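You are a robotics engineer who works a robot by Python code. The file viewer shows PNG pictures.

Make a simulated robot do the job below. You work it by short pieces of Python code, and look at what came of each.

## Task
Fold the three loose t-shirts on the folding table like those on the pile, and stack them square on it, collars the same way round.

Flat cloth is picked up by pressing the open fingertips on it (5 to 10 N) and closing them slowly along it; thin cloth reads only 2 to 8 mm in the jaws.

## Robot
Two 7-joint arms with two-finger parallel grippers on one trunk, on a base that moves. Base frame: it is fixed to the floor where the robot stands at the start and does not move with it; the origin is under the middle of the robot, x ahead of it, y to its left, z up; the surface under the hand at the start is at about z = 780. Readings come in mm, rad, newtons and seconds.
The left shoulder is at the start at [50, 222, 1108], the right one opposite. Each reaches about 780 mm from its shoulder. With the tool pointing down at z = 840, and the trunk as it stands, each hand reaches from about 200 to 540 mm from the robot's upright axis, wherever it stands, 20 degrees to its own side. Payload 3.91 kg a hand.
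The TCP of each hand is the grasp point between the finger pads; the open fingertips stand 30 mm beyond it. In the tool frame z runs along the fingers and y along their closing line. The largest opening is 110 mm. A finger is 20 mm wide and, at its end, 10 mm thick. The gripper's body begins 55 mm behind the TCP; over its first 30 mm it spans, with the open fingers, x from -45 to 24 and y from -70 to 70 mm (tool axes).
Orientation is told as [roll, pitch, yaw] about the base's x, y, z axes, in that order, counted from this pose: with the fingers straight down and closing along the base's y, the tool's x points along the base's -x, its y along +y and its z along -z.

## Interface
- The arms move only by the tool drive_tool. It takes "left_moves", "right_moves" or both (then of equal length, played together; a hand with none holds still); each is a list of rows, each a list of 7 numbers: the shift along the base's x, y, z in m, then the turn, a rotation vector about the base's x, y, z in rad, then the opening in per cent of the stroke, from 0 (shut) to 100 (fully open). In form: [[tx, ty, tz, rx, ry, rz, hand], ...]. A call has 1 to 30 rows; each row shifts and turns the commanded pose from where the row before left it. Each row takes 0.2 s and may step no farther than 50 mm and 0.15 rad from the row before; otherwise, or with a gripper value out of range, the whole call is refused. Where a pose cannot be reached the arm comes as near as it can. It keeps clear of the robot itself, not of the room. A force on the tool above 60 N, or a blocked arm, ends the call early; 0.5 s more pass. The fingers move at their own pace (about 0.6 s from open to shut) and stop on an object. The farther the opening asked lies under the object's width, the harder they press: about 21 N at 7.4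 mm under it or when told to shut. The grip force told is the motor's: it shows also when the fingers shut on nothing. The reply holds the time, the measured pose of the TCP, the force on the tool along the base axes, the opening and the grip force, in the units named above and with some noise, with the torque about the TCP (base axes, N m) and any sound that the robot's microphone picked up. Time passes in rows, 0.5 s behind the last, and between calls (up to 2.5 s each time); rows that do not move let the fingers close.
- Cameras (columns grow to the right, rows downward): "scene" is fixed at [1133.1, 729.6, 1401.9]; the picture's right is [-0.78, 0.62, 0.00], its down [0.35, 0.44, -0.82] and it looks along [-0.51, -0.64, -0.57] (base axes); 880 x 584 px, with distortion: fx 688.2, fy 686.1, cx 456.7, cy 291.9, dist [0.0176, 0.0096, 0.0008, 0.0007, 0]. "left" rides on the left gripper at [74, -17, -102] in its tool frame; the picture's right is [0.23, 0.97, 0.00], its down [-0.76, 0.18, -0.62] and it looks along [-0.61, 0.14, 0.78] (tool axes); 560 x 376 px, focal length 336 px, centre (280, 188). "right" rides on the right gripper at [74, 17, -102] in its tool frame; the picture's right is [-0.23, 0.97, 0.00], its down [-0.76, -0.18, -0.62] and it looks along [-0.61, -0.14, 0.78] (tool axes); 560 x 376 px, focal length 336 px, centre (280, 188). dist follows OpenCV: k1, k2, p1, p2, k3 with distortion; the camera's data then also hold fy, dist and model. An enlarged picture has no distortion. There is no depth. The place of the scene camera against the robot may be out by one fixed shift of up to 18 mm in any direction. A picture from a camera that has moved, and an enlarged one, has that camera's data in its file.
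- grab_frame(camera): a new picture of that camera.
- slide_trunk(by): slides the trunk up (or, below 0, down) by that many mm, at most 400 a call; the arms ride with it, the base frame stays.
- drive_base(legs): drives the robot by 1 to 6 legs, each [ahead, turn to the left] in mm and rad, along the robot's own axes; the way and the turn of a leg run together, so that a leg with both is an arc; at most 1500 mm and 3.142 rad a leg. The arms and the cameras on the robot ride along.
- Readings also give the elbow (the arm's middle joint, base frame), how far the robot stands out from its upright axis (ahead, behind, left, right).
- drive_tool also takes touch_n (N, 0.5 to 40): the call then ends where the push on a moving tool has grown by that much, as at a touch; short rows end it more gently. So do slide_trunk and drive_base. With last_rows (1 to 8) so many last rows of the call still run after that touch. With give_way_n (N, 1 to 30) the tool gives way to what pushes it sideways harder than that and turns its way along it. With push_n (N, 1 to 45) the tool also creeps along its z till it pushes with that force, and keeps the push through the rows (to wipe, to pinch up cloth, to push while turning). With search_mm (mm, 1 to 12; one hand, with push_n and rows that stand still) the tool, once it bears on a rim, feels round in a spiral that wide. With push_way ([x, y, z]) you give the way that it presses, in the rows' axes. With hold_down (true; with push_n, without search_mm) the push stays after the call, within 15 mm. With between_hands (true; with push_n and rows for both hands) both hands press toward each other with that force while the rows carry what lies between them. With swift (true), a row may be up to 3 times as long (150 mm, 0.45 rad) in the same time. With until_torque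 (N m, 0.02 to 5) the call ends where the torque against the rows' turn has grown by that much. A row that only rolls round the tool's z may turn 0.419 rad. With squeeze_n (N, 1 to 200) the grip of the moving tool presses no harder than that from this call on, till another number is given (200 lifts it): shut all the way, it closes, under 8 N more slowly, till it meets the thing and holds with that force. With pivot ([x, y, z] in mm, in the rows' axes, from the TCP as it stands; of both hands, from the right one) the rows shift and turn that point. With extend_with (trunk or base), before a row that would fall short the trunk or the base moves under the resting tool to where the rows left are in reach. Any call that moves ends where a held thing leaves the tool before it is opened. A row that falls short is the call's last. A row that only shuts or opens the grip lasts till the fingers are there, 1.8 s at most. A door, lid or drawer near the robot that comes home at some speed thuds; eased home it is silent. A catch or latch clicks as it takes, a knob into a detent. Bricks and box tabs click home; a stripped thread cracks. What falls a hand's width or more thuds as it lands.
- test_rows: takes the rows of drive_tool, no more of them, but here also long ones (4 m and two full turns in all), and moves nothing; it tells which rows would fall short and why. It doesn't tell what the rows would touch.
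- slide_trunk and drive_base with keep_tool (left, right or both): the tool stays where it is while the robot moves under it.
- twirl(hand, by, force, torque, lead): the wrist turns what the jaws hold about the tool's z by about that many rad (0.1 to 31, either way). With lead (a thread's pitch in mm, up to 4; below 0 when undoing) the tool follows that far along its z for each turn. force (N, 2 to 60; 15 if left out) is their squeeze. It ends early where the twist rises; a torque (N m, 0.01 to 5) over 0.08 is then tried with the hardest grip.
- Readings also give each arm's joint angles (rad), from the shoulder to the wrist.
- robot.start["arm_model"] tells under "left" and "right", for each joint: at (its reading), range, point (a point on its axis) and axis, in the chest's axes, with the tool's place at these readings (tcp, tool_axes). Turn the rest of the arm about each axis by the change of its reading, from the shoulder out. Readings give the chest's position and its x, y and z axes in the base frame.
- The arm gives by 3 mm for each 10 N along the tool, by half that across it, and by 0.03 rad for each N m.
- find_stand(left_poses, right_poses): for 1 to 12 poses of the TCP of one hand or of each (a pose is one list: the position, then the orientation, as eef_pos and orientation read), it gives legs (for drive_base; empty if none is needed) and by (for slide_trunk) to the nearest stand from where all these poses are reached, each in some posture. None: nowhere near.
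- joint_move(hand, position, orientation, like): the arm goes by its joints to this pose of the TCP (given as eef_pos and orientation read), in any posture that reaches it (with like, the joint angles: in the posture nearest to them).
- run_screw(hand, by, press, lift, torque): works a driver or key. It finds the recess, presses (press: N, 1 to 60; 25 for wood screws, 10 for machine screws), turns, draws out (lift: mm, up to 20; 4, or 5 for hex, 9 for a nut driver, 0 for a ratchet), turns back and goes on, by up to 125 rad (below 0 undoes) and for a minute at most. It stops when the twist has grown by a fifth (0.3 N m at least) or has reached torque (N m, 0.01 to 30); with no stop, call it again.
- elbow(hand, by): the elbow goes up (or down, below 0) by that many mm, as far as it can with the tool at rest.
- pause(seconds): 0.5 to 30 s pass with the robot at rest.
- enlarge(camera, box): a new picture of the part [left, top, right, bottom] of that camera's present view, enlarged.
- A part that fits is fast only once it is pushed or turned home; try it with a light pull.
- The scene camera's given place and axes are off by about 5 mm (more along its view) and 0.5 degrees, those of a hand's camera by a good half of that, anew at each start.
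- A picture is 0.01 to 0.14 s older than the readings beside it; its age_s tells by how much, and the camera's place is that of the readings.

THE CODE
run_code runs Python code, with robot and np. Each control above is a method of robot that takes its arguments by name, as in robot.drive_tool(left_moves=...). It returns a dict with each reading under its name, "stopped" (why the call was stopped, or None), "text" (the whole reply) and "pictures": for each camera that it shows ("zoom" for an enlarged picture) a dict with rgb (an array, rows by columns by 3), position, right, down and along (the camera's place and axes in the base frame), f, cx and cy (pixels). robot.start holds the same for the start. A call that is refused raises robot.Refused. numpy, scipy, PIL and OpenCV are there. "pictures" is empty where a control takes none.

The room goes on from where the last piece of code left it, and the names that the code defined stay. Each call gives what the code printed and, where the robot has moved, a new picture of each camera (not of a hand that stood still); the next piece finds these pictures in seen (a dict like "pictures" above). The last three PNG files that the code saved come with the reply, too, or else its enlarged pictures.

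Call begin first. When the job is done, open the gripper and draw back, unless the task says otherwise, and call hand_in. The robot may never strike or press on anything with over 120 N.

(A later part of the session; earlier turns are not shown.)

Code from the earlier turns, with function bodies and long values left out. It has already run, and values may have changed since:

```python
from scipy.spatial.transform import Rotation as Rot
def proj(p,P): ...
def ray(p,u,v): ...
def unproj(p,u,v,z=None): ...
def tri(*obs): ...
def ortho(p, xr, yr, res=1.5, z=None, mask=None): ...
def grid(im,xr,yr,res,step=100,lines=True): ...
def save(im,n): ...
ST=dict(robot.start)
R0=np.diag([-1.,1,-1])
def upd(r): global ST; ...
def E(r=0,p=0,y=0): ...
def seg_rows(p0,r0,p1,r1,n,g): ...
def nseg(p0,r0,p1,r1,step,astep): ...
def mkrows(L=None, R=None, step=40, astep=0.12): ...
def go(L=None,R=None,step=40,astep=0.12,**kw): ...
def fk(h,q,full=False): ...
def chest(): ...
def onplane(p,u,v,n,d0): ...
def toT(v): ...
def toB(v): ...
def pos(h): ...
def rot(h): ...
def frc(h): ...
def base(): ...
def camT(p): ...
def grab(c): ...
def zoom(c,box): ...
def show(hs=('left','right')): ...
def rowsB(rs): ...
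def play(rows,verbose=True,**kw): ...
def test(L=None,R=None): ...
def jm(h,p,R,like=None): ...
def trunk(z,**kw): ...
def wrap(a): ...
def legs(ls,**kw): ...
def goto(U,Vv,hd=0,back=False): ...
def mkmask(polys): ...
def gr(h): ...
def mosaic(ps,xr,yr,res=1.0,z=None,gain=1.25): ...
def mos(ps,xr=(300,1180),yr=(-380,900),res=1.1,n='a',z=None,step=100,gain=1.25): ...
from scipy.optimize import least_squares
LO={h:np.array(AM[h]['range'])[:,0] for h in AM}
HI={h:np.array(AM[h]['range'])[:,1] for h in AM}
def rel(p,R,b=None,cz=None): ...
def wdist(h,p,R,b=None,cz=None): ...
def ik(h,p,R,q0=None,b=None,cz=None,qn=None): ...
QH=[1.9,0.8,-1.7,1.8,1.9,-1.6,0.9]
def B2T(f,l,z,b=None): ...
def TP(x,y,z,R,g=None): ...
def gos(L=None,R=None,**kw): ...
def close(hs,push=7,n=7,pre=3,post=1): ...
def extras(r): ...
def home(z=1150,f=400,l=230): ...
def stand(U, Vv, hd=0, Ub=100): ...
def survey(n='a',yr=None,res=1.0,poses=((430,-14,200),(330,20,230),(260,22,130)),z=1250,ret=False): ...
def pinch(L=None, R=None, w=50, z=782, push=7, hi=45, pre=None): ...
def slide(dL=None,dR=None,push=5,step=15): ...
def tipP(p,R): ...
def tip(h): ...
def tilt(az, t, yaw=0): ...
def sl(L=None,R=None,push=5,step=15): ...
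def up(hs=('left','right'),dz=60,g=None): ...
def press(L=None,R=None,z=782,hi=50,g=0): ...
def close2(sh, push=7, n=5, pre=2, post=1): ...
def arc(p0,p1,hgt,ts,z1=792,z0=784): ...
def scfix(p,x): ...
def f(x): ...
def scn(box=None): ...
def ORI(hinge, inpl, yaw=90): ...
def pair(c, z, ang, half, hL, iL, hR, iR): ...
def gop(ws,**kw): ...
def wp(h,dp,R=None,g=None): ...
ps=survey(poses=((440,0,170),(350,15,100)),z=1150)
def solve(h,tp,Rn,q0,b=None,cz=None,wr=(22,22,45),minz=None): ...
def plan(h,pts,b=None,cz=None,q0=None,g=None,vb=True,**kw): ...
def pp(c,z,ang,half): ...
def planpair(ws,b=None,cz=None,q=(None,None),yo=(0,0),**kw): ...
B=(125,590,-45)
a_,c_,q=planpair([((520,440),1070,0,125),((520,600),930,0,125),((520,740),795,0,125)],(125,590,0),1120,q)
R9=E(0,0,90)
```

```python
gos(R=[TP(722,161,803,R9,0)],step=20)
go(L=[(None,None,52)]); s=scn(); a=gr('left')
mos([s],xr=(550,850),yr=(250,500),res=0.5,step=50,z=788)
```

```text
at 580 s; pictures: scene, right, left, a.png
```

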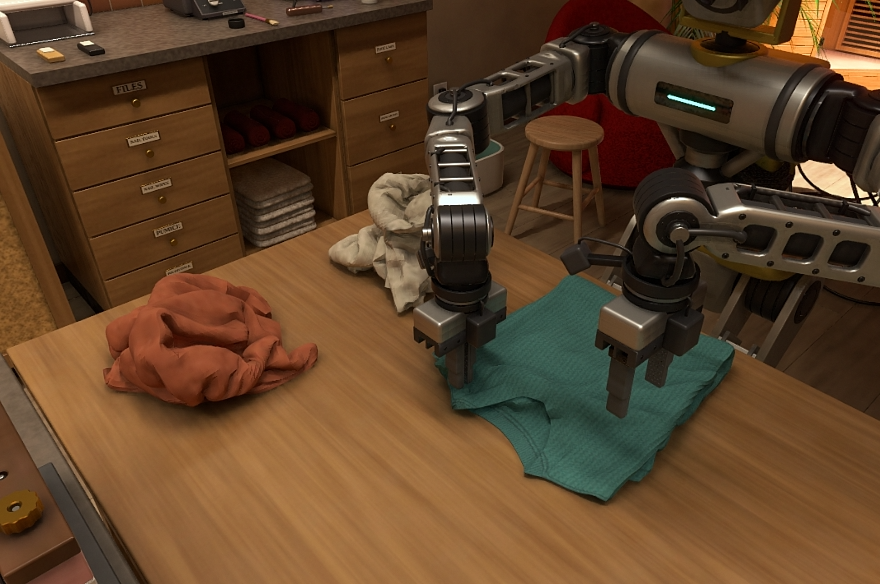

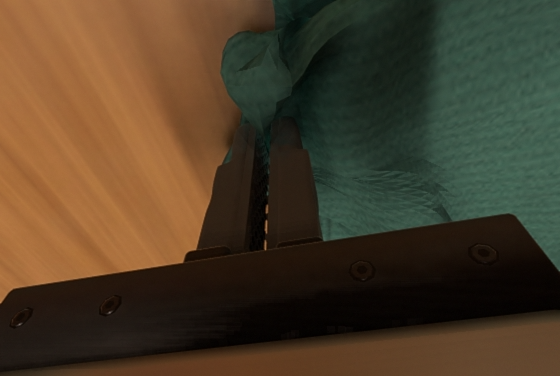

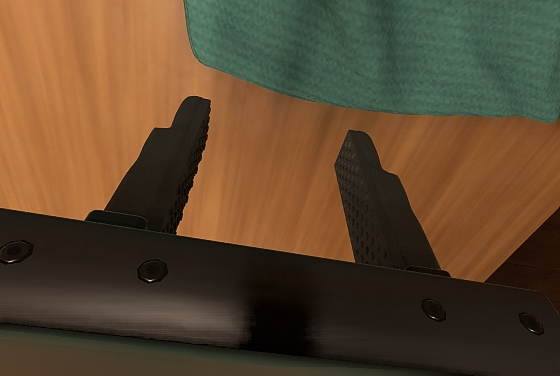

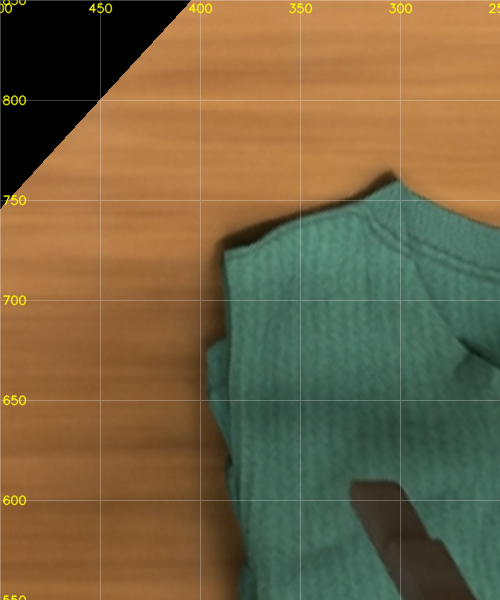

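```python
Rl=ORI(-6,0,90)
gos(L=[TP(703,368,830,Rl,50),TP(703,368,793,Rl,50)],step=20)
close2({'left':(-1,0)},push=7,pre=3)
if ST['left_gripper_width']>1.5:
    gos(L=[TP(660,370,900,R9,0)],R=[TP(695,161,900,R9,0)],step=20); show()
```

```text
left tip [678.3 366.2 788.3] w 9.3 gf 21.2 F [2.1 0.5 7.8]
left pos [658.2 369.7 923. ] ori [ 0.7 -0.2 90.1] F [-0.3 -0.6 -0.5] w 7.7 gf 18.3 elb [ 469.  583. 1072.] q [ 1.5   0.75 -1.38  1.66  1.54 -1.73  2.48]
right pos [694.2 160.2 928.7] ori [ 0.1  0.2 90.1] F [ 1.  -0.2  0.1] w 4.8 gf 13.4 elb [ 533.  -74. 1084.] q [ 1.57  0.14 -1.44  1.19  1.52 -1.7  -0.54]
t 585.8 base [185.3 175.9  -0.5] chestz 1082.2 stopped None 02:53
at 586 s; pictures: scene, right, left
```

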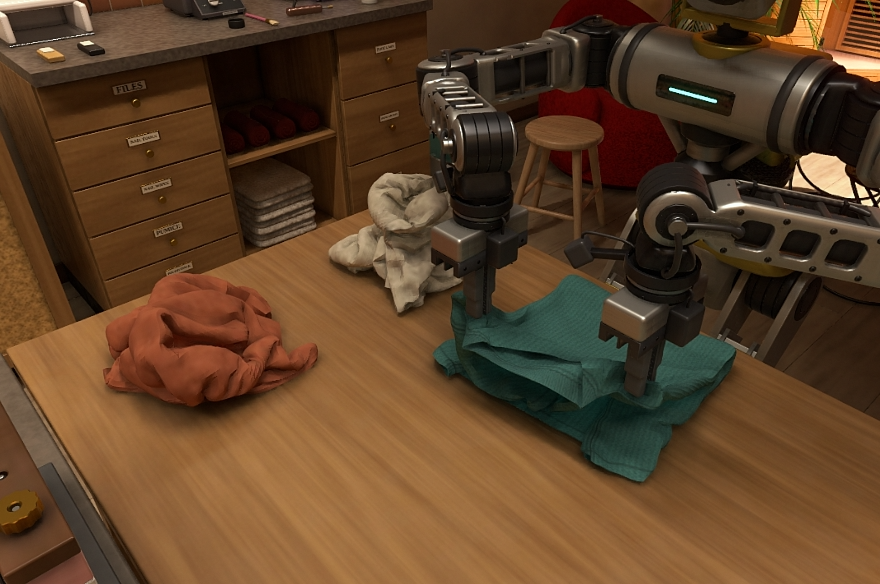

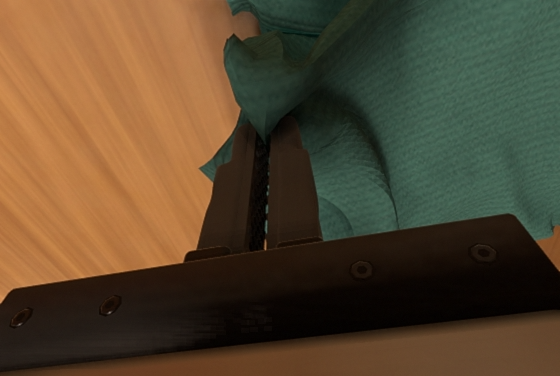

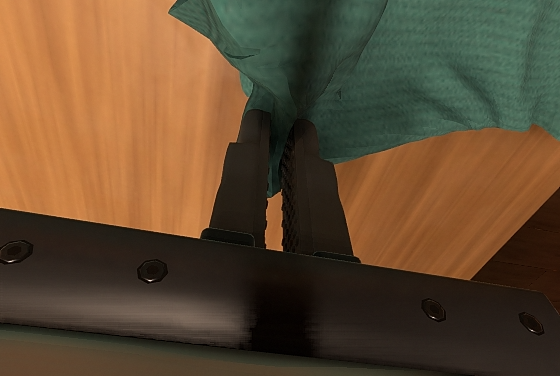

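```python
gos(L=[TP(600,370,1000,R9,0)],R=[TP(625,158,1000,R9,0)],step=25)
trunk(1240)
a_,c_,q=planpair([((620,240),1300,87,108),((630,200),1420,87,108),((640,180),1510,87,108)])
gos(L=a_,R=c_,step=25,astep=0.08); show()
```

```text
left [ 626.  348. 1300.] err 0 dev [ 0.  0. -0.] q [ 2.4  0.6 -1.9  1.4  2.2 -1.9  2.3]
  left [ 636.  308. 1420.] err 0 dev [ 7.  2. -0.] q [ 2.7  0.1 -2.4  0.9  2.7 -1.9  2. ]
  left [ 646.  288. 1510.] err 0 dev [23.  6. -0.] q [ 2.7  0.  -2.4  0.5  2.7 -1.9  1.9]
  right [ 614.  132. 1300.] err 0 dev [ 0. -0.  0.] q [ 2.3  0.2 -1.7  1.2  2.2 -1.9 -0.5]
  right [ 624.   92. 1420.] err 0 dev [ 7. -4.  0.] q [ 2.7  0.1 -2.3  0.8  2.7 -1.9 -1. ]
  right [ 634.   72. 1510.] err 0 dev [22. -9.  0.] q [ 2.8  0.  -2.4  0.6  2.7 -1.9 -1.1]
left pos [ 633.2  290.4 1541.5] ori [-23.8   5.8  85.5] F [-1.2  0.2 -1.4] w 7.4 gf 18.5 elb [ 395.  397. 1493.] q [ 2.6   0.07 -1.81  0.44  2.14 -2.    2.  ]
right pos [ 623.5   68.  1543.7] ori [-22.2  -8.9  88.6] F [-0.2  0.  -0.8] w 4.7 gf 13.0 elb [ 393.  -38. 1491.] q [ 2.59  0.03 -1.74  0.4   2.1  -2.03 -1.01]
t 594.1 base [185.3 175.8  -0.5] chestz 1238.8 stopped None 02:55
at 594 s; pictures: scene, right, left
```

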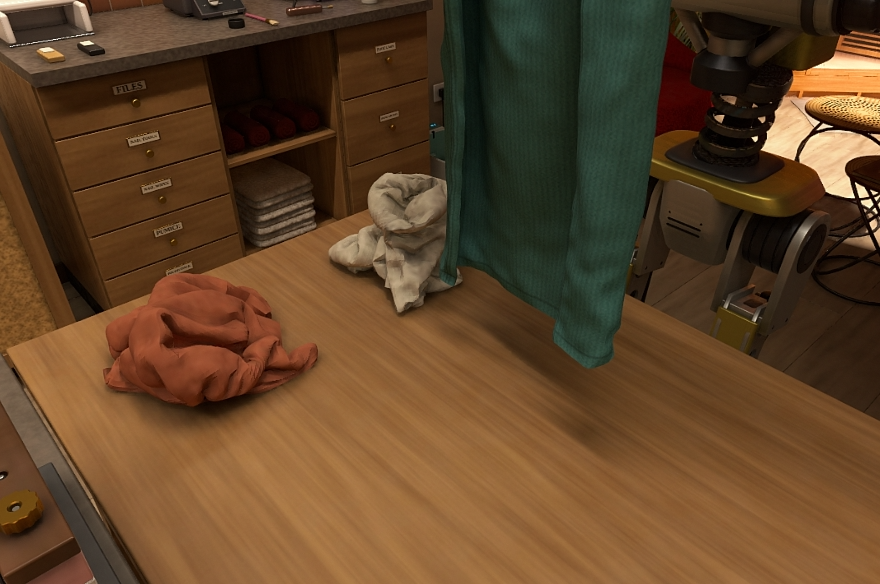

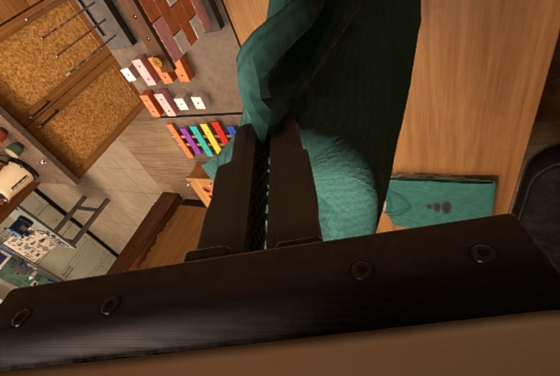

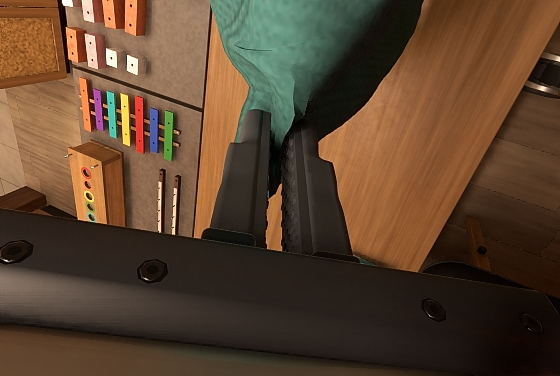

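```python
legs([[-92,0]]); goto(95,585,-45); show()
```

```text
left pos [ 497.5  342.4 1542.6] ori [-23.7   5.9  39.8] F [-0.3  0.7 -1.8] w 6.4 gf 16.0 elb [ 407.  589. 1492.] q [ 2.6   0.08 -1.8   0.44  2.13 -2.    2.  ]
right pos [ 330.7  194.5 1543. ] ori [-22.1  -8.8  42.7] F [0.3 0.2 0.2] w 3.7 gf 21.0 elb [  90.  281. 1492.] q [ 2.59  0.04 -1.73  0.42  2.1  -2.03 -1.  ]
t 610.1 base [ 99.7 581.1 -46. ] chestz 1239.0 stopped None 02:58
at 610 s; pictures: scene, right, left
```

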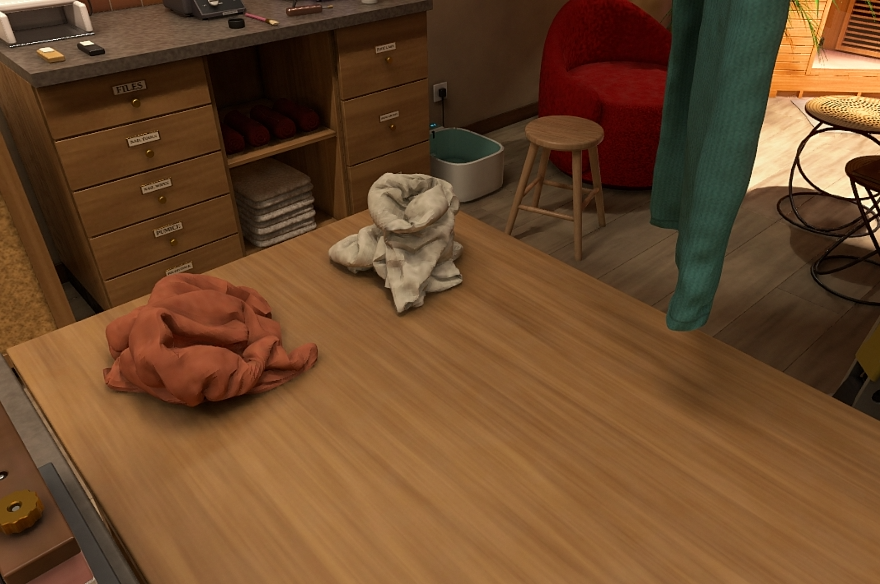

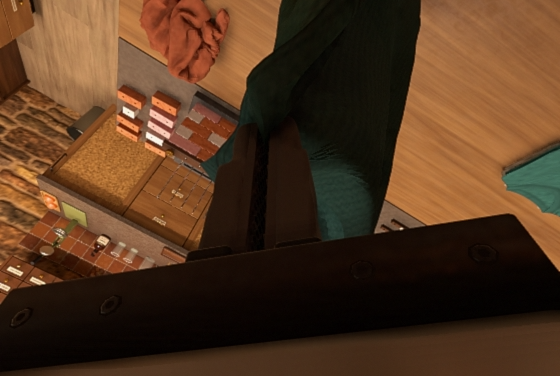

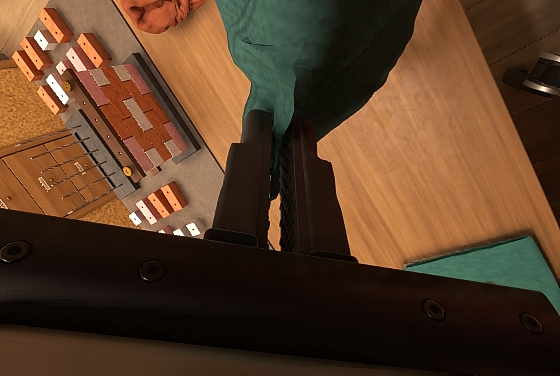

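```python
a_,c_,q=planpair([((500,150),1470,30,108),((565,45),1440,15,108)],vb=False)
gos(L=a_,R=c_,step=25,astep=0.08); go(L=[(None,None,0)],R=[(None,None,0)])
a_,c_,q=planpair([((565,60),1400,10,108),((560,130),1325,5,108),((550,280),1185,0,108),((545,430),1045,0,108)],vb=False)
gos(L=a_,R=c_,step=20,astep=0.08); s1=scn(); save(s1['rgb'],'a')
legs([[0,42]],keep_tool='both'); trunk(1120,keep_tool='both')
a_,c_,q=planpair([((542,560),920,0,108),((540,660),830,0,108),((540,705),797,0,108)],vb=False)
gos(L=a_,R=c_,step=20,astep=0.08); show()
```

```text
> cut short: leg 1
  > left hand out of reach, approached as far as the arm can: row 1
left pos [647.3 704.5 826.7] ori [ 0.1  0.1 -0.1] F [-0.6 -2.4  2.9] w 5.9 gf 14.9 elb [ 474.  903. 1136.] q [ 1.61  0.73 -2.04  1.44  1.66 -1.14  0.94]
right pos [431.3 701.6 828.6] ori [ 6.9 -1.7 -0.3] F [ 0.2 -1.2  1.4] w 3.5 gf 21.4 elb [ 387.  407. 1106.] q [ 1.49 -0.37 -1.91  1.36  1.54 -1.13  1.51]
t 637.8 base [ 97.6 581.5 -14.6] chestz 1135.9 stopped None 03:02
at 638 s; pictures: scene, right, left, a.png
```

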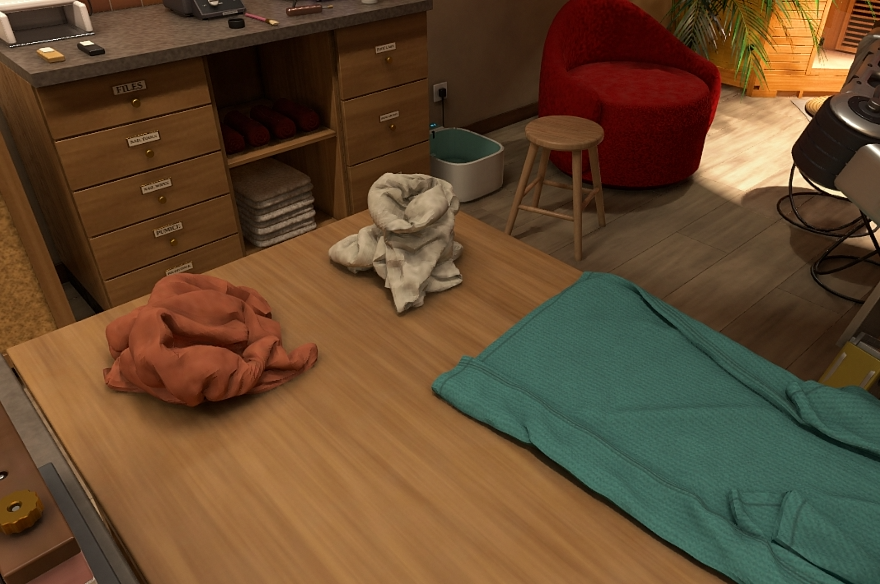

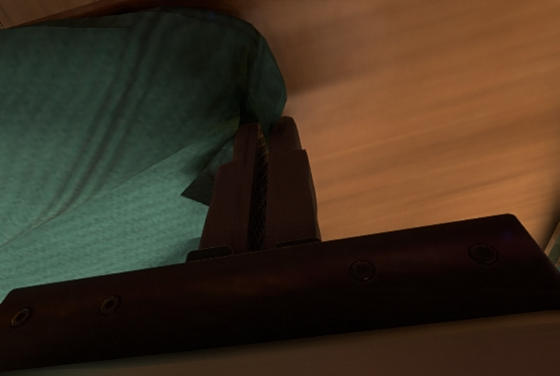

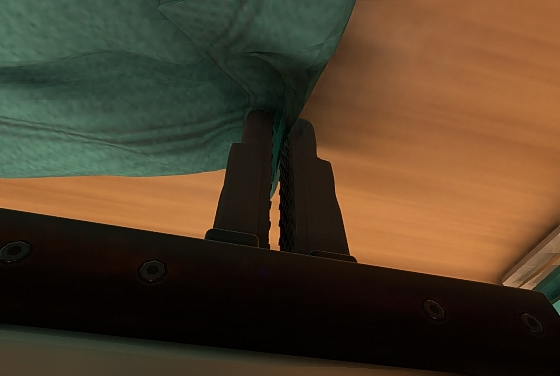

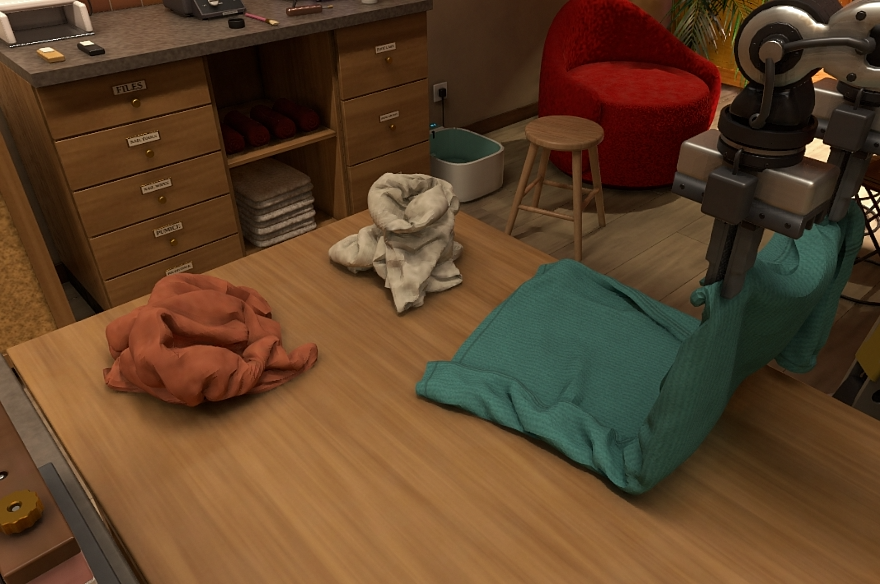

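```python
go(L=[wp('left',[0,8,2],None,24)],R=[wp('right',[0,8,4],None,24)]); go(L=[(None,None,24)],R=[(None,None,24)])
a_,_=plan('left',[([647,775,795],E()),([647,775,870],E())],g=24,vb=False); c_,_=plan('right',[([432,770,803],E()),([432,750,880],E())],g=24,vb=False)
gos(L=a_,R=c_,step=15)
go(L=[TP(560,760,1000,E(),100)],R=[TP(480,450,1000,E(),100)])
home(1080); trunk(1240); stand(190,430); ps=survey(yr=(-40,1000),poses=((430,0,200),(330,20,230),(260,22,130)))
```

```text
base [189.1 429.4   1.3]
at 661 s; pictures: scene, right, left, a.png
```

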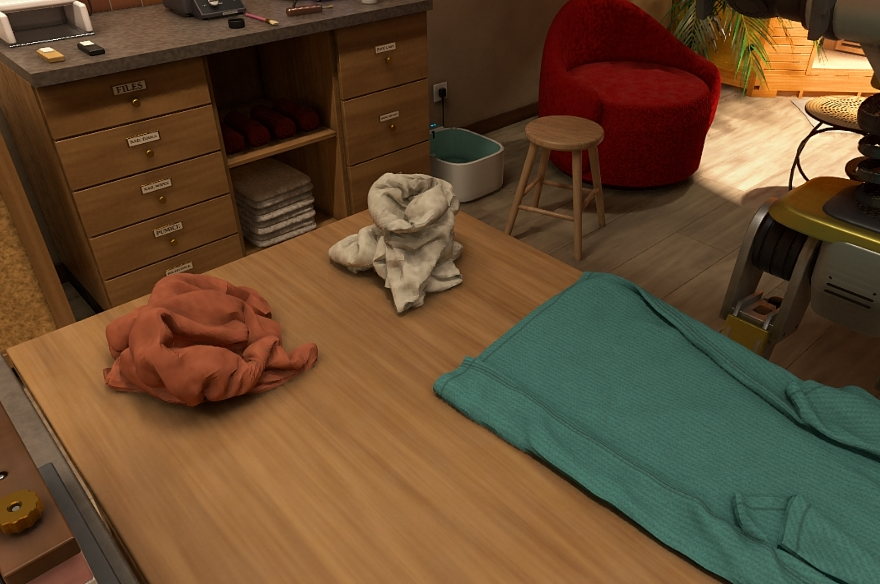

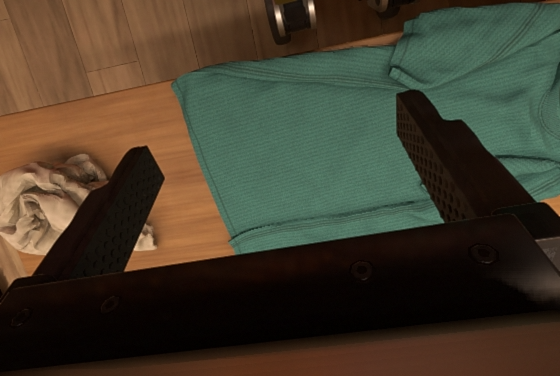

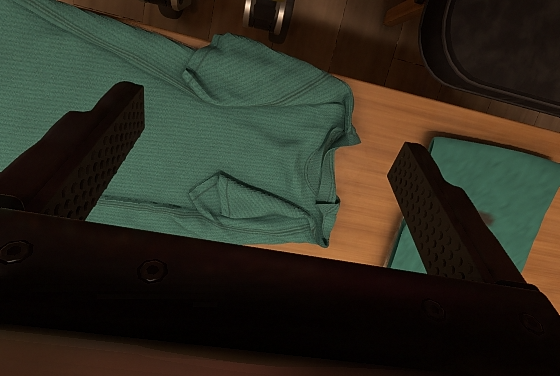

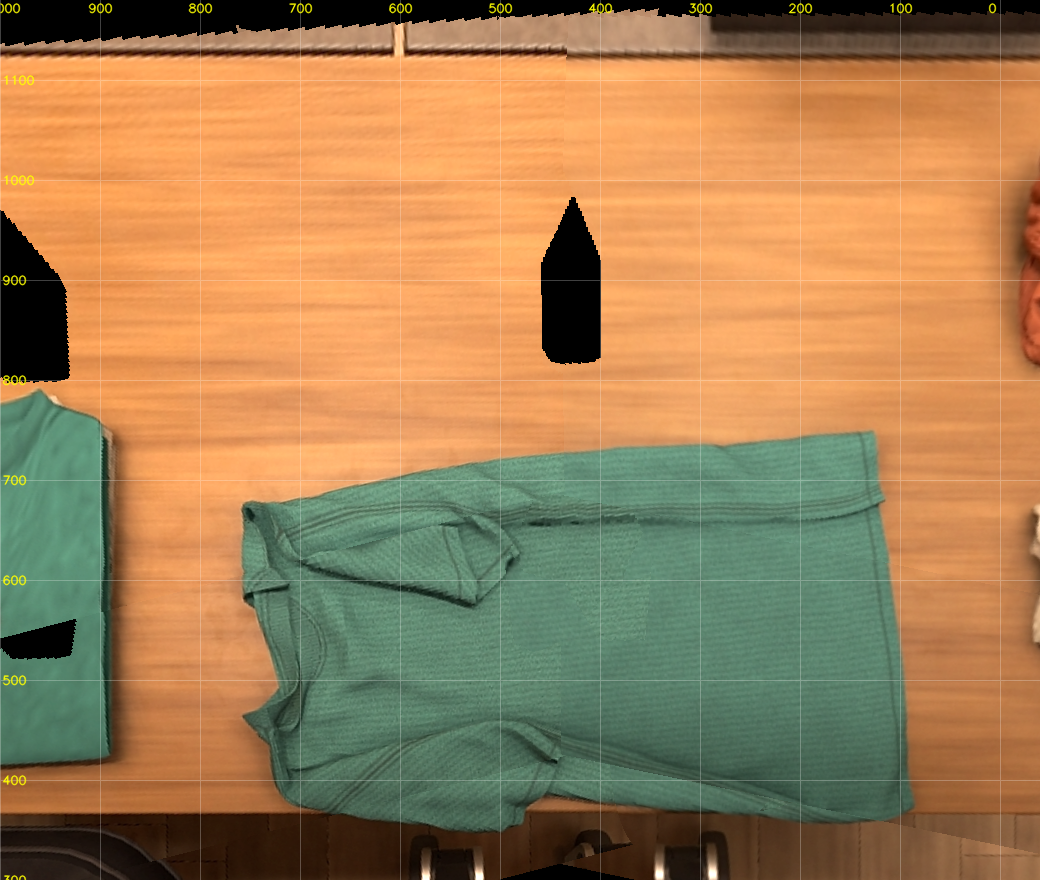

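```python
def rest(ph=None,n='a',**kw):
    hd=base()[2]
    W={}
    for k,h,l in (('L','left',230),('R','right',-230)):
        W[k]=[(pos(h)+[0,0,max(0,min(50,1100-pos(h)[2]))],None,None),(B2T(400,l,max(1040,ST['chest position'][2]-60)),E(0,0,hd),100)]
    go(**W); trunk(1240)
    if ph is not False: return survey(n=n,poses=ph or ((430,-8,200),(330,20,230),(260,22,130)),**kw)
home(); trunk(1080)
press(L=(660,690,E(0,-10,0),786),R=(712,165,E(0,-10,0),784))
sl(L=[(660,690),(865,725,E(0,-28,0))],R=[(712,165),(885,180,E(0,-30,0))],push=4,step=20)
ps=rest(yr=(-40,1000))
```

```text
left tip [866.5 724.3 783.6] F [-1.1 -0.5  2.4]
  right tip [885.4 180.6 784. ] F [-2.1  1.4  3.5]
at 679 s; pictures: scene, a.png
```

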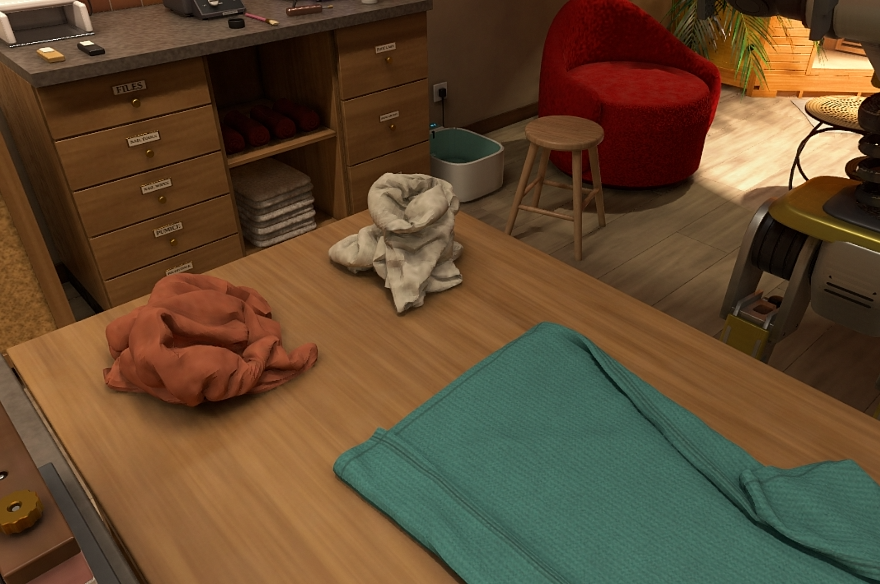

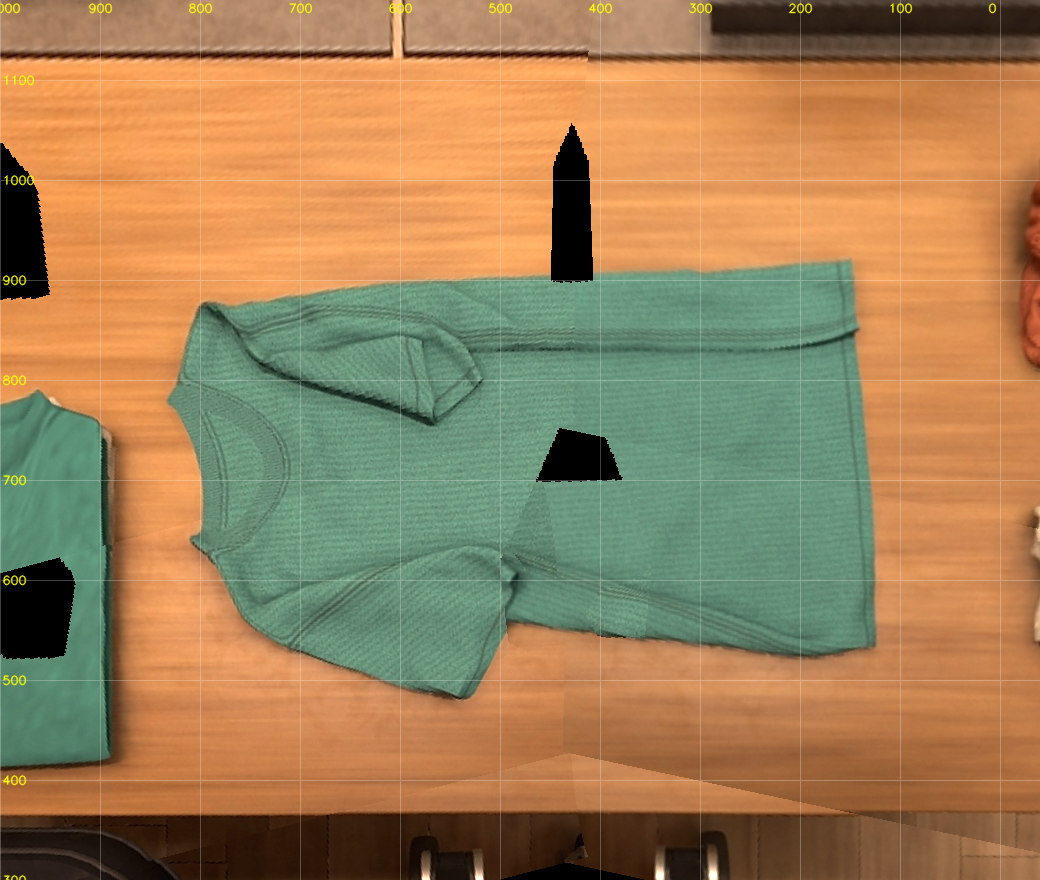

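```python
def pinch2(L=None,R=None,push=7,hi=40,via=True):
    # each: (x,y,Rot,w%,still_dir,z)
    A={k:a for k,a in (('L',L),('R',R)) if a is not None}; H={'L':'left','R':'right'}
    W={}
    for k,a in A.items():
        h=H[k]; mid=(rot(h)*Rot.from_rotvec((rot(h).inv()*a[2]).as_rotvec()/2))
        t=tip(h); W[k]=[TP((t[0]+a[0])/2,(t[1]+a[1])/2,max((t[2]+a[5]+hi)/2,a[5]+hi),mid,a[3]),TP(a[0],a[1],a[5]+hi,a[2],a[3])]
    gos(**W); gos(**{k:[TP(a[0],a[1],a[5]+5,a[2],a[3])] for k,a in A.items()},step=18)
    close2({H[k]:a[4] for k,a in A.items()},push=push,pre=3)
    if any(ST[H[k]+'_gripper_width']<1.2 for k in A): raise RuntimeError('empty pinch')
home(); legs([[-30,0]]); trunk(1150)
RL=E(0,0,-90); RR=E(0,0,90)
pinch2(L=(510,545,RL,48,(1,0),784),R=(553,152,RR,48,(1,0),784))
gos(L=[TP(520,600,930,RL,0)],R=[TP(585,152,820,RR,0)],step=20); show()
```

```text
left tip [532.7 542.9 781.6] w 4.6 gf 21.3 F [-0.8  0.3  7. ]
  right tip [575.9 151.8 782.5] w 4.3 gf 6.6 F [-2.  -0.3  7.2]
left pos [521.5 600.1 958.5] ori [ -0.1   0.1 -89.8] F [-0.3 -0.2 -0.4] w 4.6 gf 21.1 elb [ 411.  864. 1200.] q [ 1.8   0.81 -1.87  2.12  1.64 -1.38 -0.32]
right pos [585.2 151.6 848. ] ori [ 0.2  0.4 90.2] F [ 0.6 -0.2  0.2] w 4.0 gf 5.8 elb [ 395.  -29. 1155.] q [ 1.61  1.02 -2.02  1.81  1.48 -1.17 -0.74]
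t 693.3 base [163.7 433.3   1.7] chestz 1156.6 stopped None 03:06
at 693 s; pictures: scene, right, left
```

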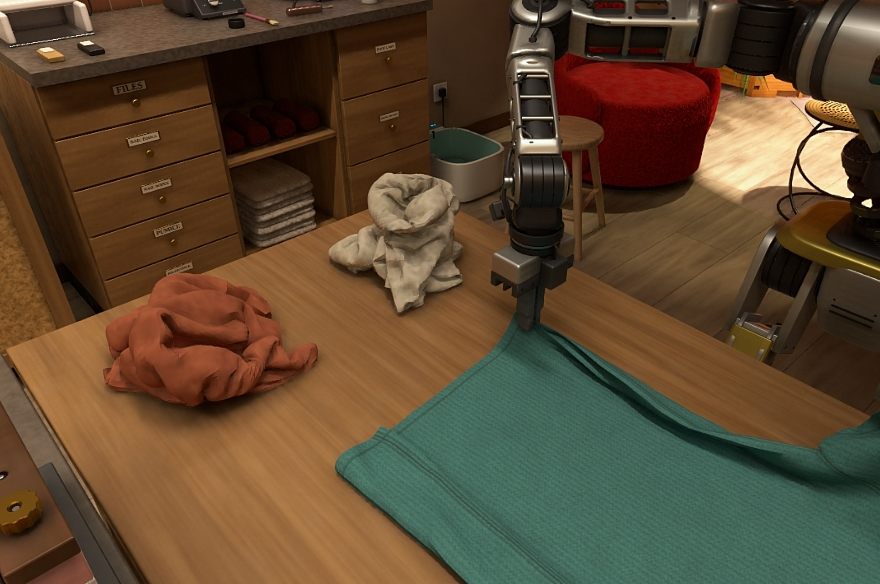

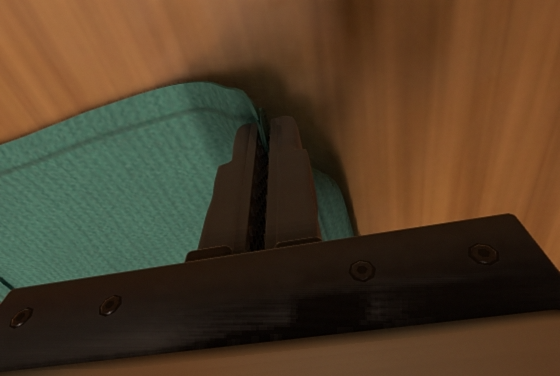

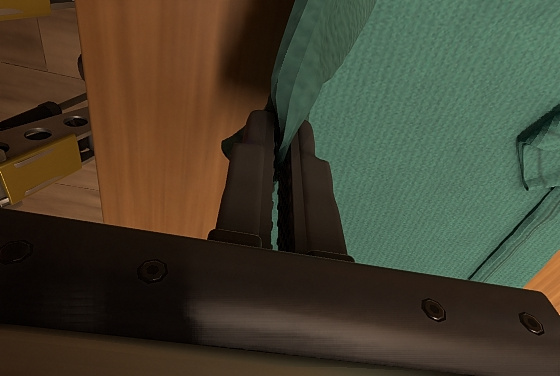

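```python
gos(L=[TP(600,630,945,RL,0)],R=[TP(605,152,820,RR,0)],step=20)
legs([[35,0]],keep_tool='both'); trunk(1060,keep_tool='both')
gos(L=[TP(700,640,885,RL,0),TP(760,644,825,RL,0),TP(781,645,797,RL,0)],R=[TP(622,152,812,RR,0),TP(634,152,800,RR,0),TP(638,152,793,RR,0)],step=20)
gos(L=[TP(790,645,800,RL,22)],R=[TP(646,152,795,RR,22)],step=10); go(L=[(None,None,22)],R=[(None,None,22)])
gos(L=[TP(825,650,802,RL,22),TP(815,650,860,RL,22)],R=[TP(735,152,791,RR,22),TP(735,152,860,RR,22)],step=15)
ps=rest(yr=(-40,1000))
```

```text
at 717 s; pictures: scene, right, left, a.png
```

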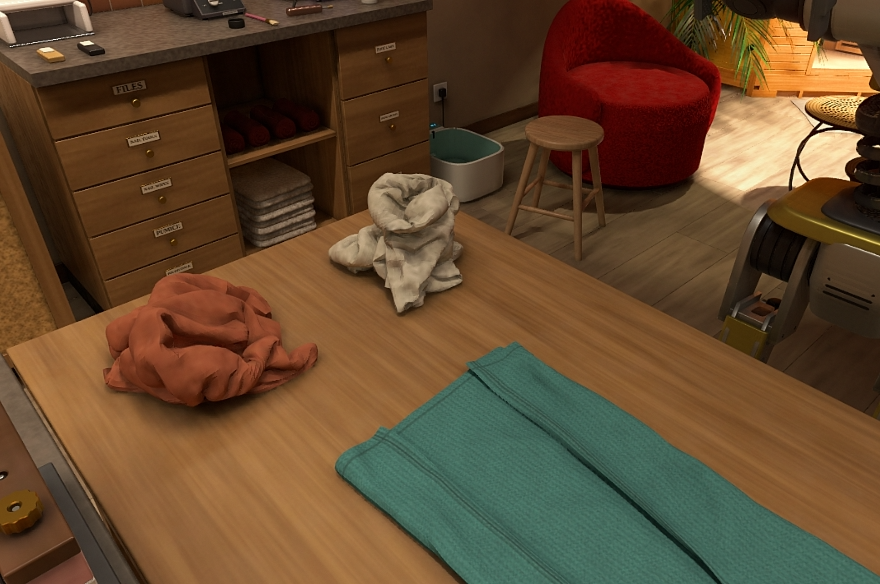

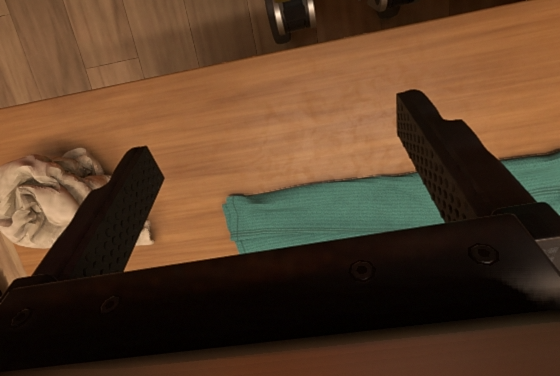

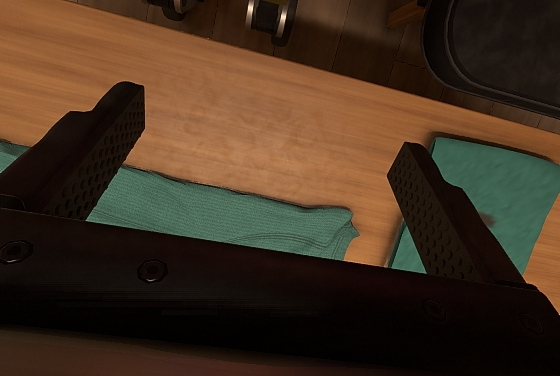

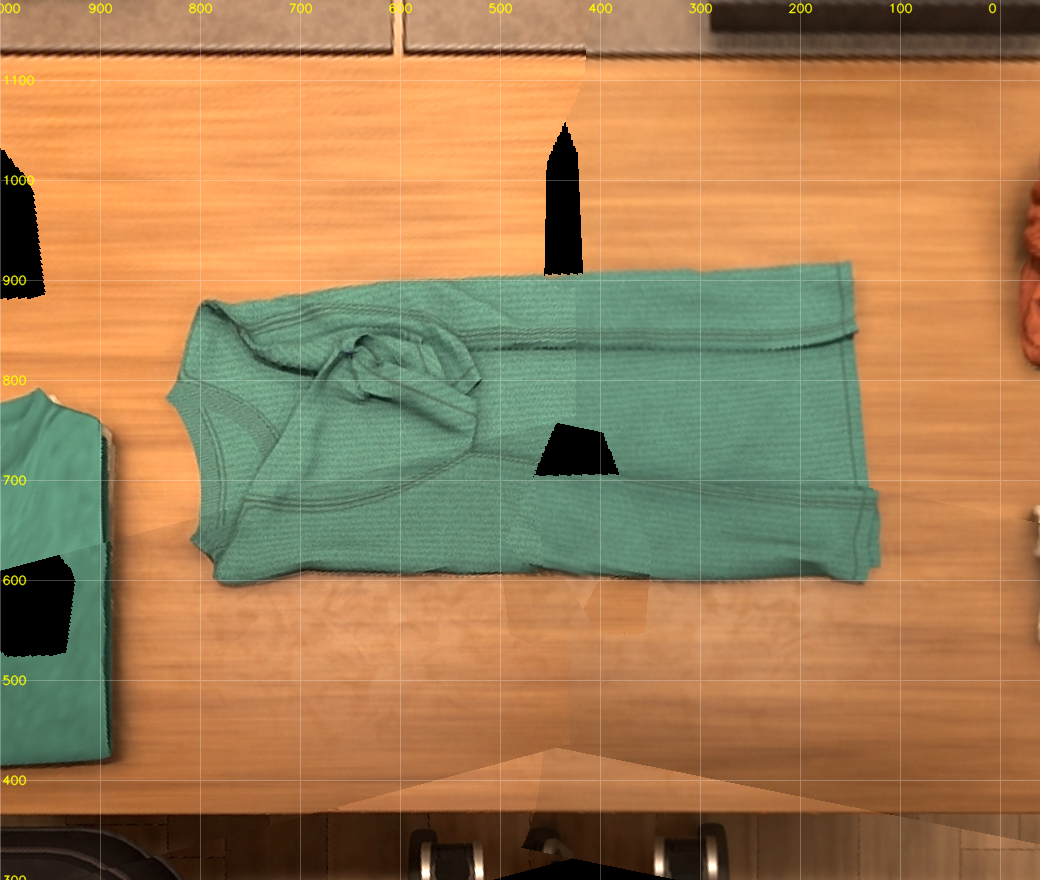

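```python
home(); legs([[-25,0]]); trunk(1180)
press(L=(650,735,E(0,0,0),786),R=(645,200,E(0,0,0),786))
sl(L=[(650,735),(455,715)],R=[(645,200),(440,180)],push=4,step=20)
ps=rest(ph=((400,10,180),(330,20,230),(260,22,130)),z=1150); mos(ps,xr=(330,800),yr=(60,860),res=0.7,step=50,z=790)
save(zoom('left',[160,60,380,210])['rgb'],'b')
```

```text
left tip [454.  715.7 784.8] F [0.9 0.1 4.9]
  right tip [441.6 180.5 784.6] F [1.3 0.5 4.8]
at 736 s; pictures: scene, right, left, a.png, b.png
```

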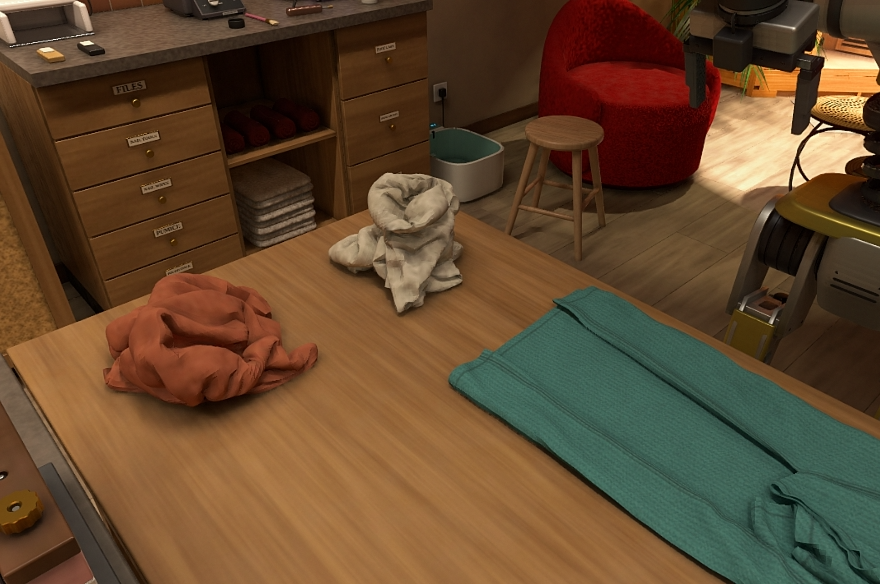

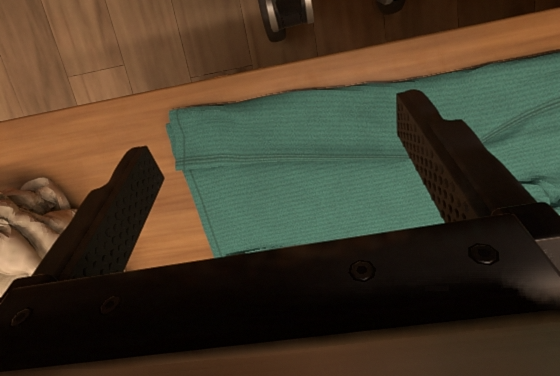

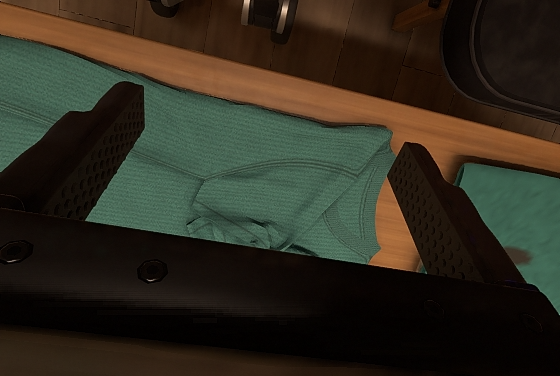

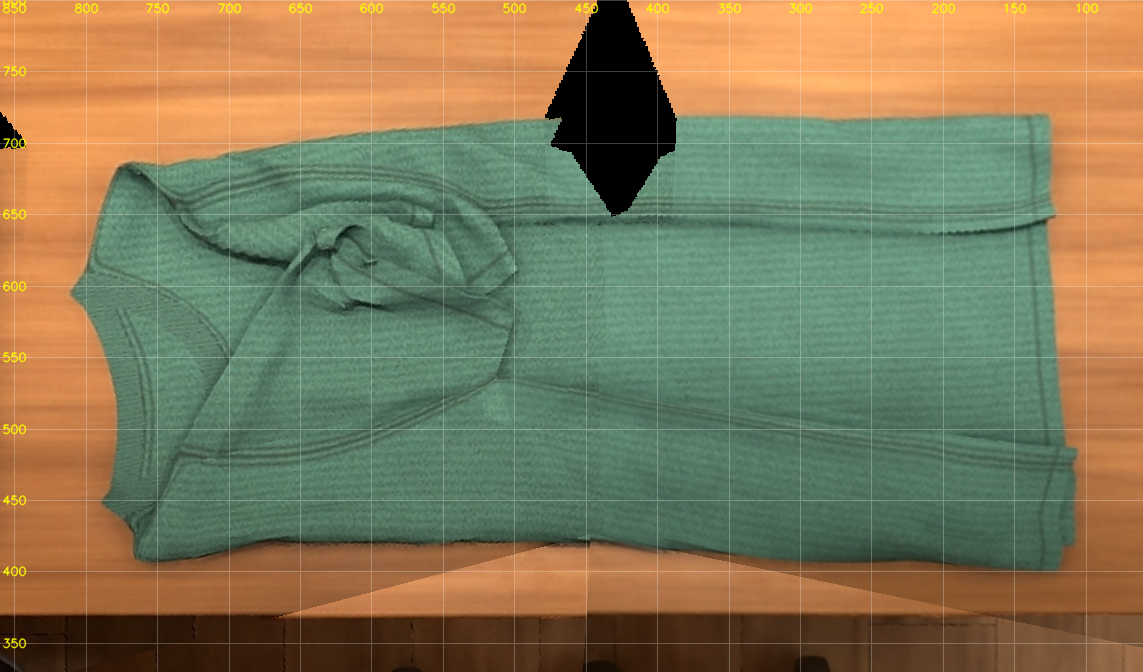

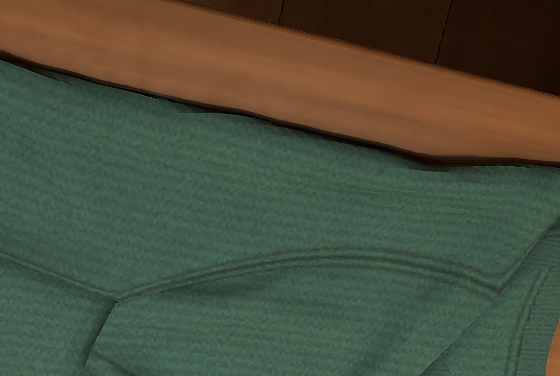

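```python
home(1080); legs([[203-base()[0],0]]); trunk(1070)
RL=E(0,0,0); RR=E(0,0,90)
pinch2(L=(628,516,RL,46,(0,1),788),R=(662,145,RR,44,(1,0),786))
gos(L=[TP(680,545,880,RL,0)],R=[TP(700,145,815,RR,0)],step=20); show()
save(scn([600,380,880,584])['rgb'],'a')
```

```text
left tip [627.7 537.8 783.7] w 3.2 gf 8.6 F [-0.4 -2.5  6.1]
  right tip [683.8 144.3 784.3] w 4.3 gf 7.6 F [-1.6 -0.3  7.3]
left pos [681.2 544.6 908.1] ori [ 0.3  0.3 -0. ] F [-0.2  0.5 -1.6] w 3.2 gf 8.3 elb [ 513.  778. 1118.] q [ 1.76  0.47 -1.75  1.54  1.74 -1.49  1.02]
right pos [700.  145.4 841.4] ori [-0.1 -0.1 90.2] F [-0.3  0.6 -0.8] w 4.3 gf 7.3 elb [ 462.  -11. 1081.] q [ 1.65  0.92 -1.81  1.55  1.62 -1.39 -0.93]
t 750.2 base [205.9 427.6   1.7] chestz 1072.3 stopped None 03:12
at 750 s; pictures: scene, right, left, a.png
```

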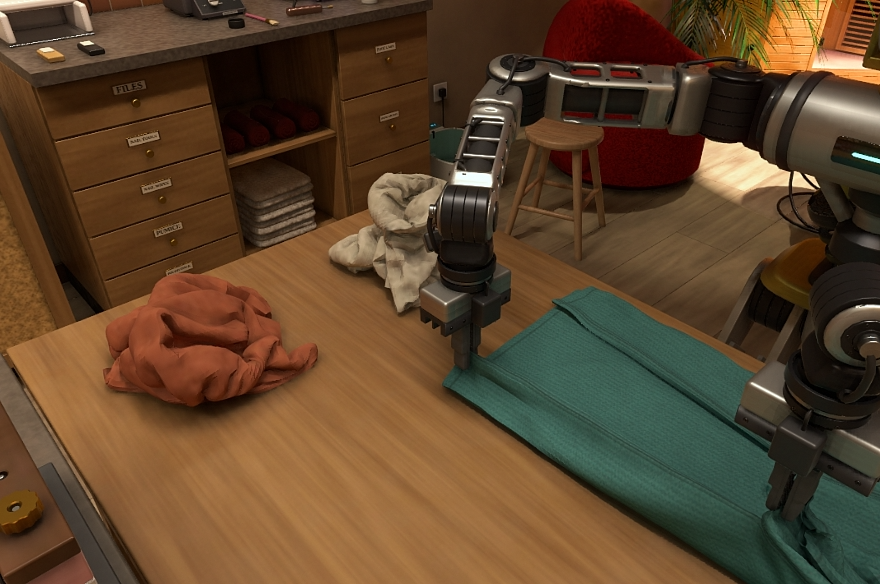

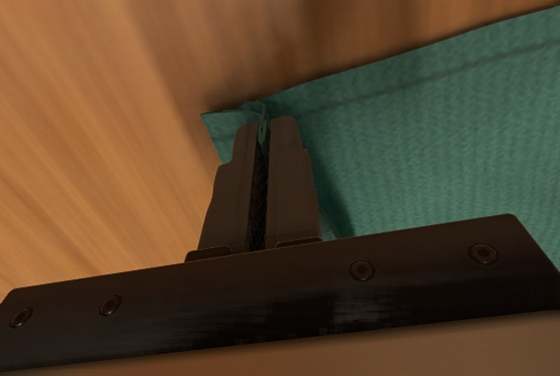

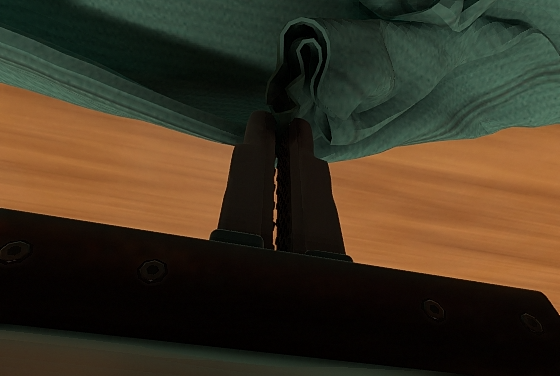

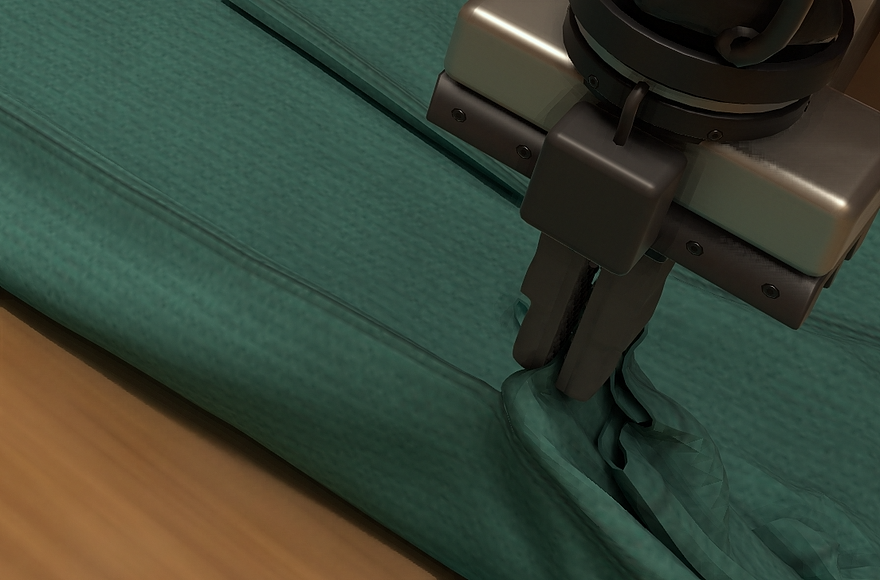

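```python
gos(L=[TP(740,560,900,RL,0),TP(800,570,860,E(0,-10,0),0),TP(838,570,800,E(0,-15,0),0)],R=[TP(725,145,815,RR,0),TP(745,145,805,RR,0),TP(752,145,790,RR,0)],step=20)
go(L=[(None,None,25)],R=[wp('right',[8,0,0],None,22)]); go(L=[(None,None,25)],R=[(None,None,22)])
gos(L=[wp('left',[15,0,10]),wp('left',[15,0,60])],R=[wp('right',[45,0,-1]),wp('right',[45,0,60])],step=15)
ps=rest(ph=((400,5,180),(330,20,230),(260,22,130)),z=1200); mos(ps,xr=(330,950),yr=(60,860),res=0.8,step=50,z=786)
```

```text
at 767 s; pictures: scene, right, left, a.png
```

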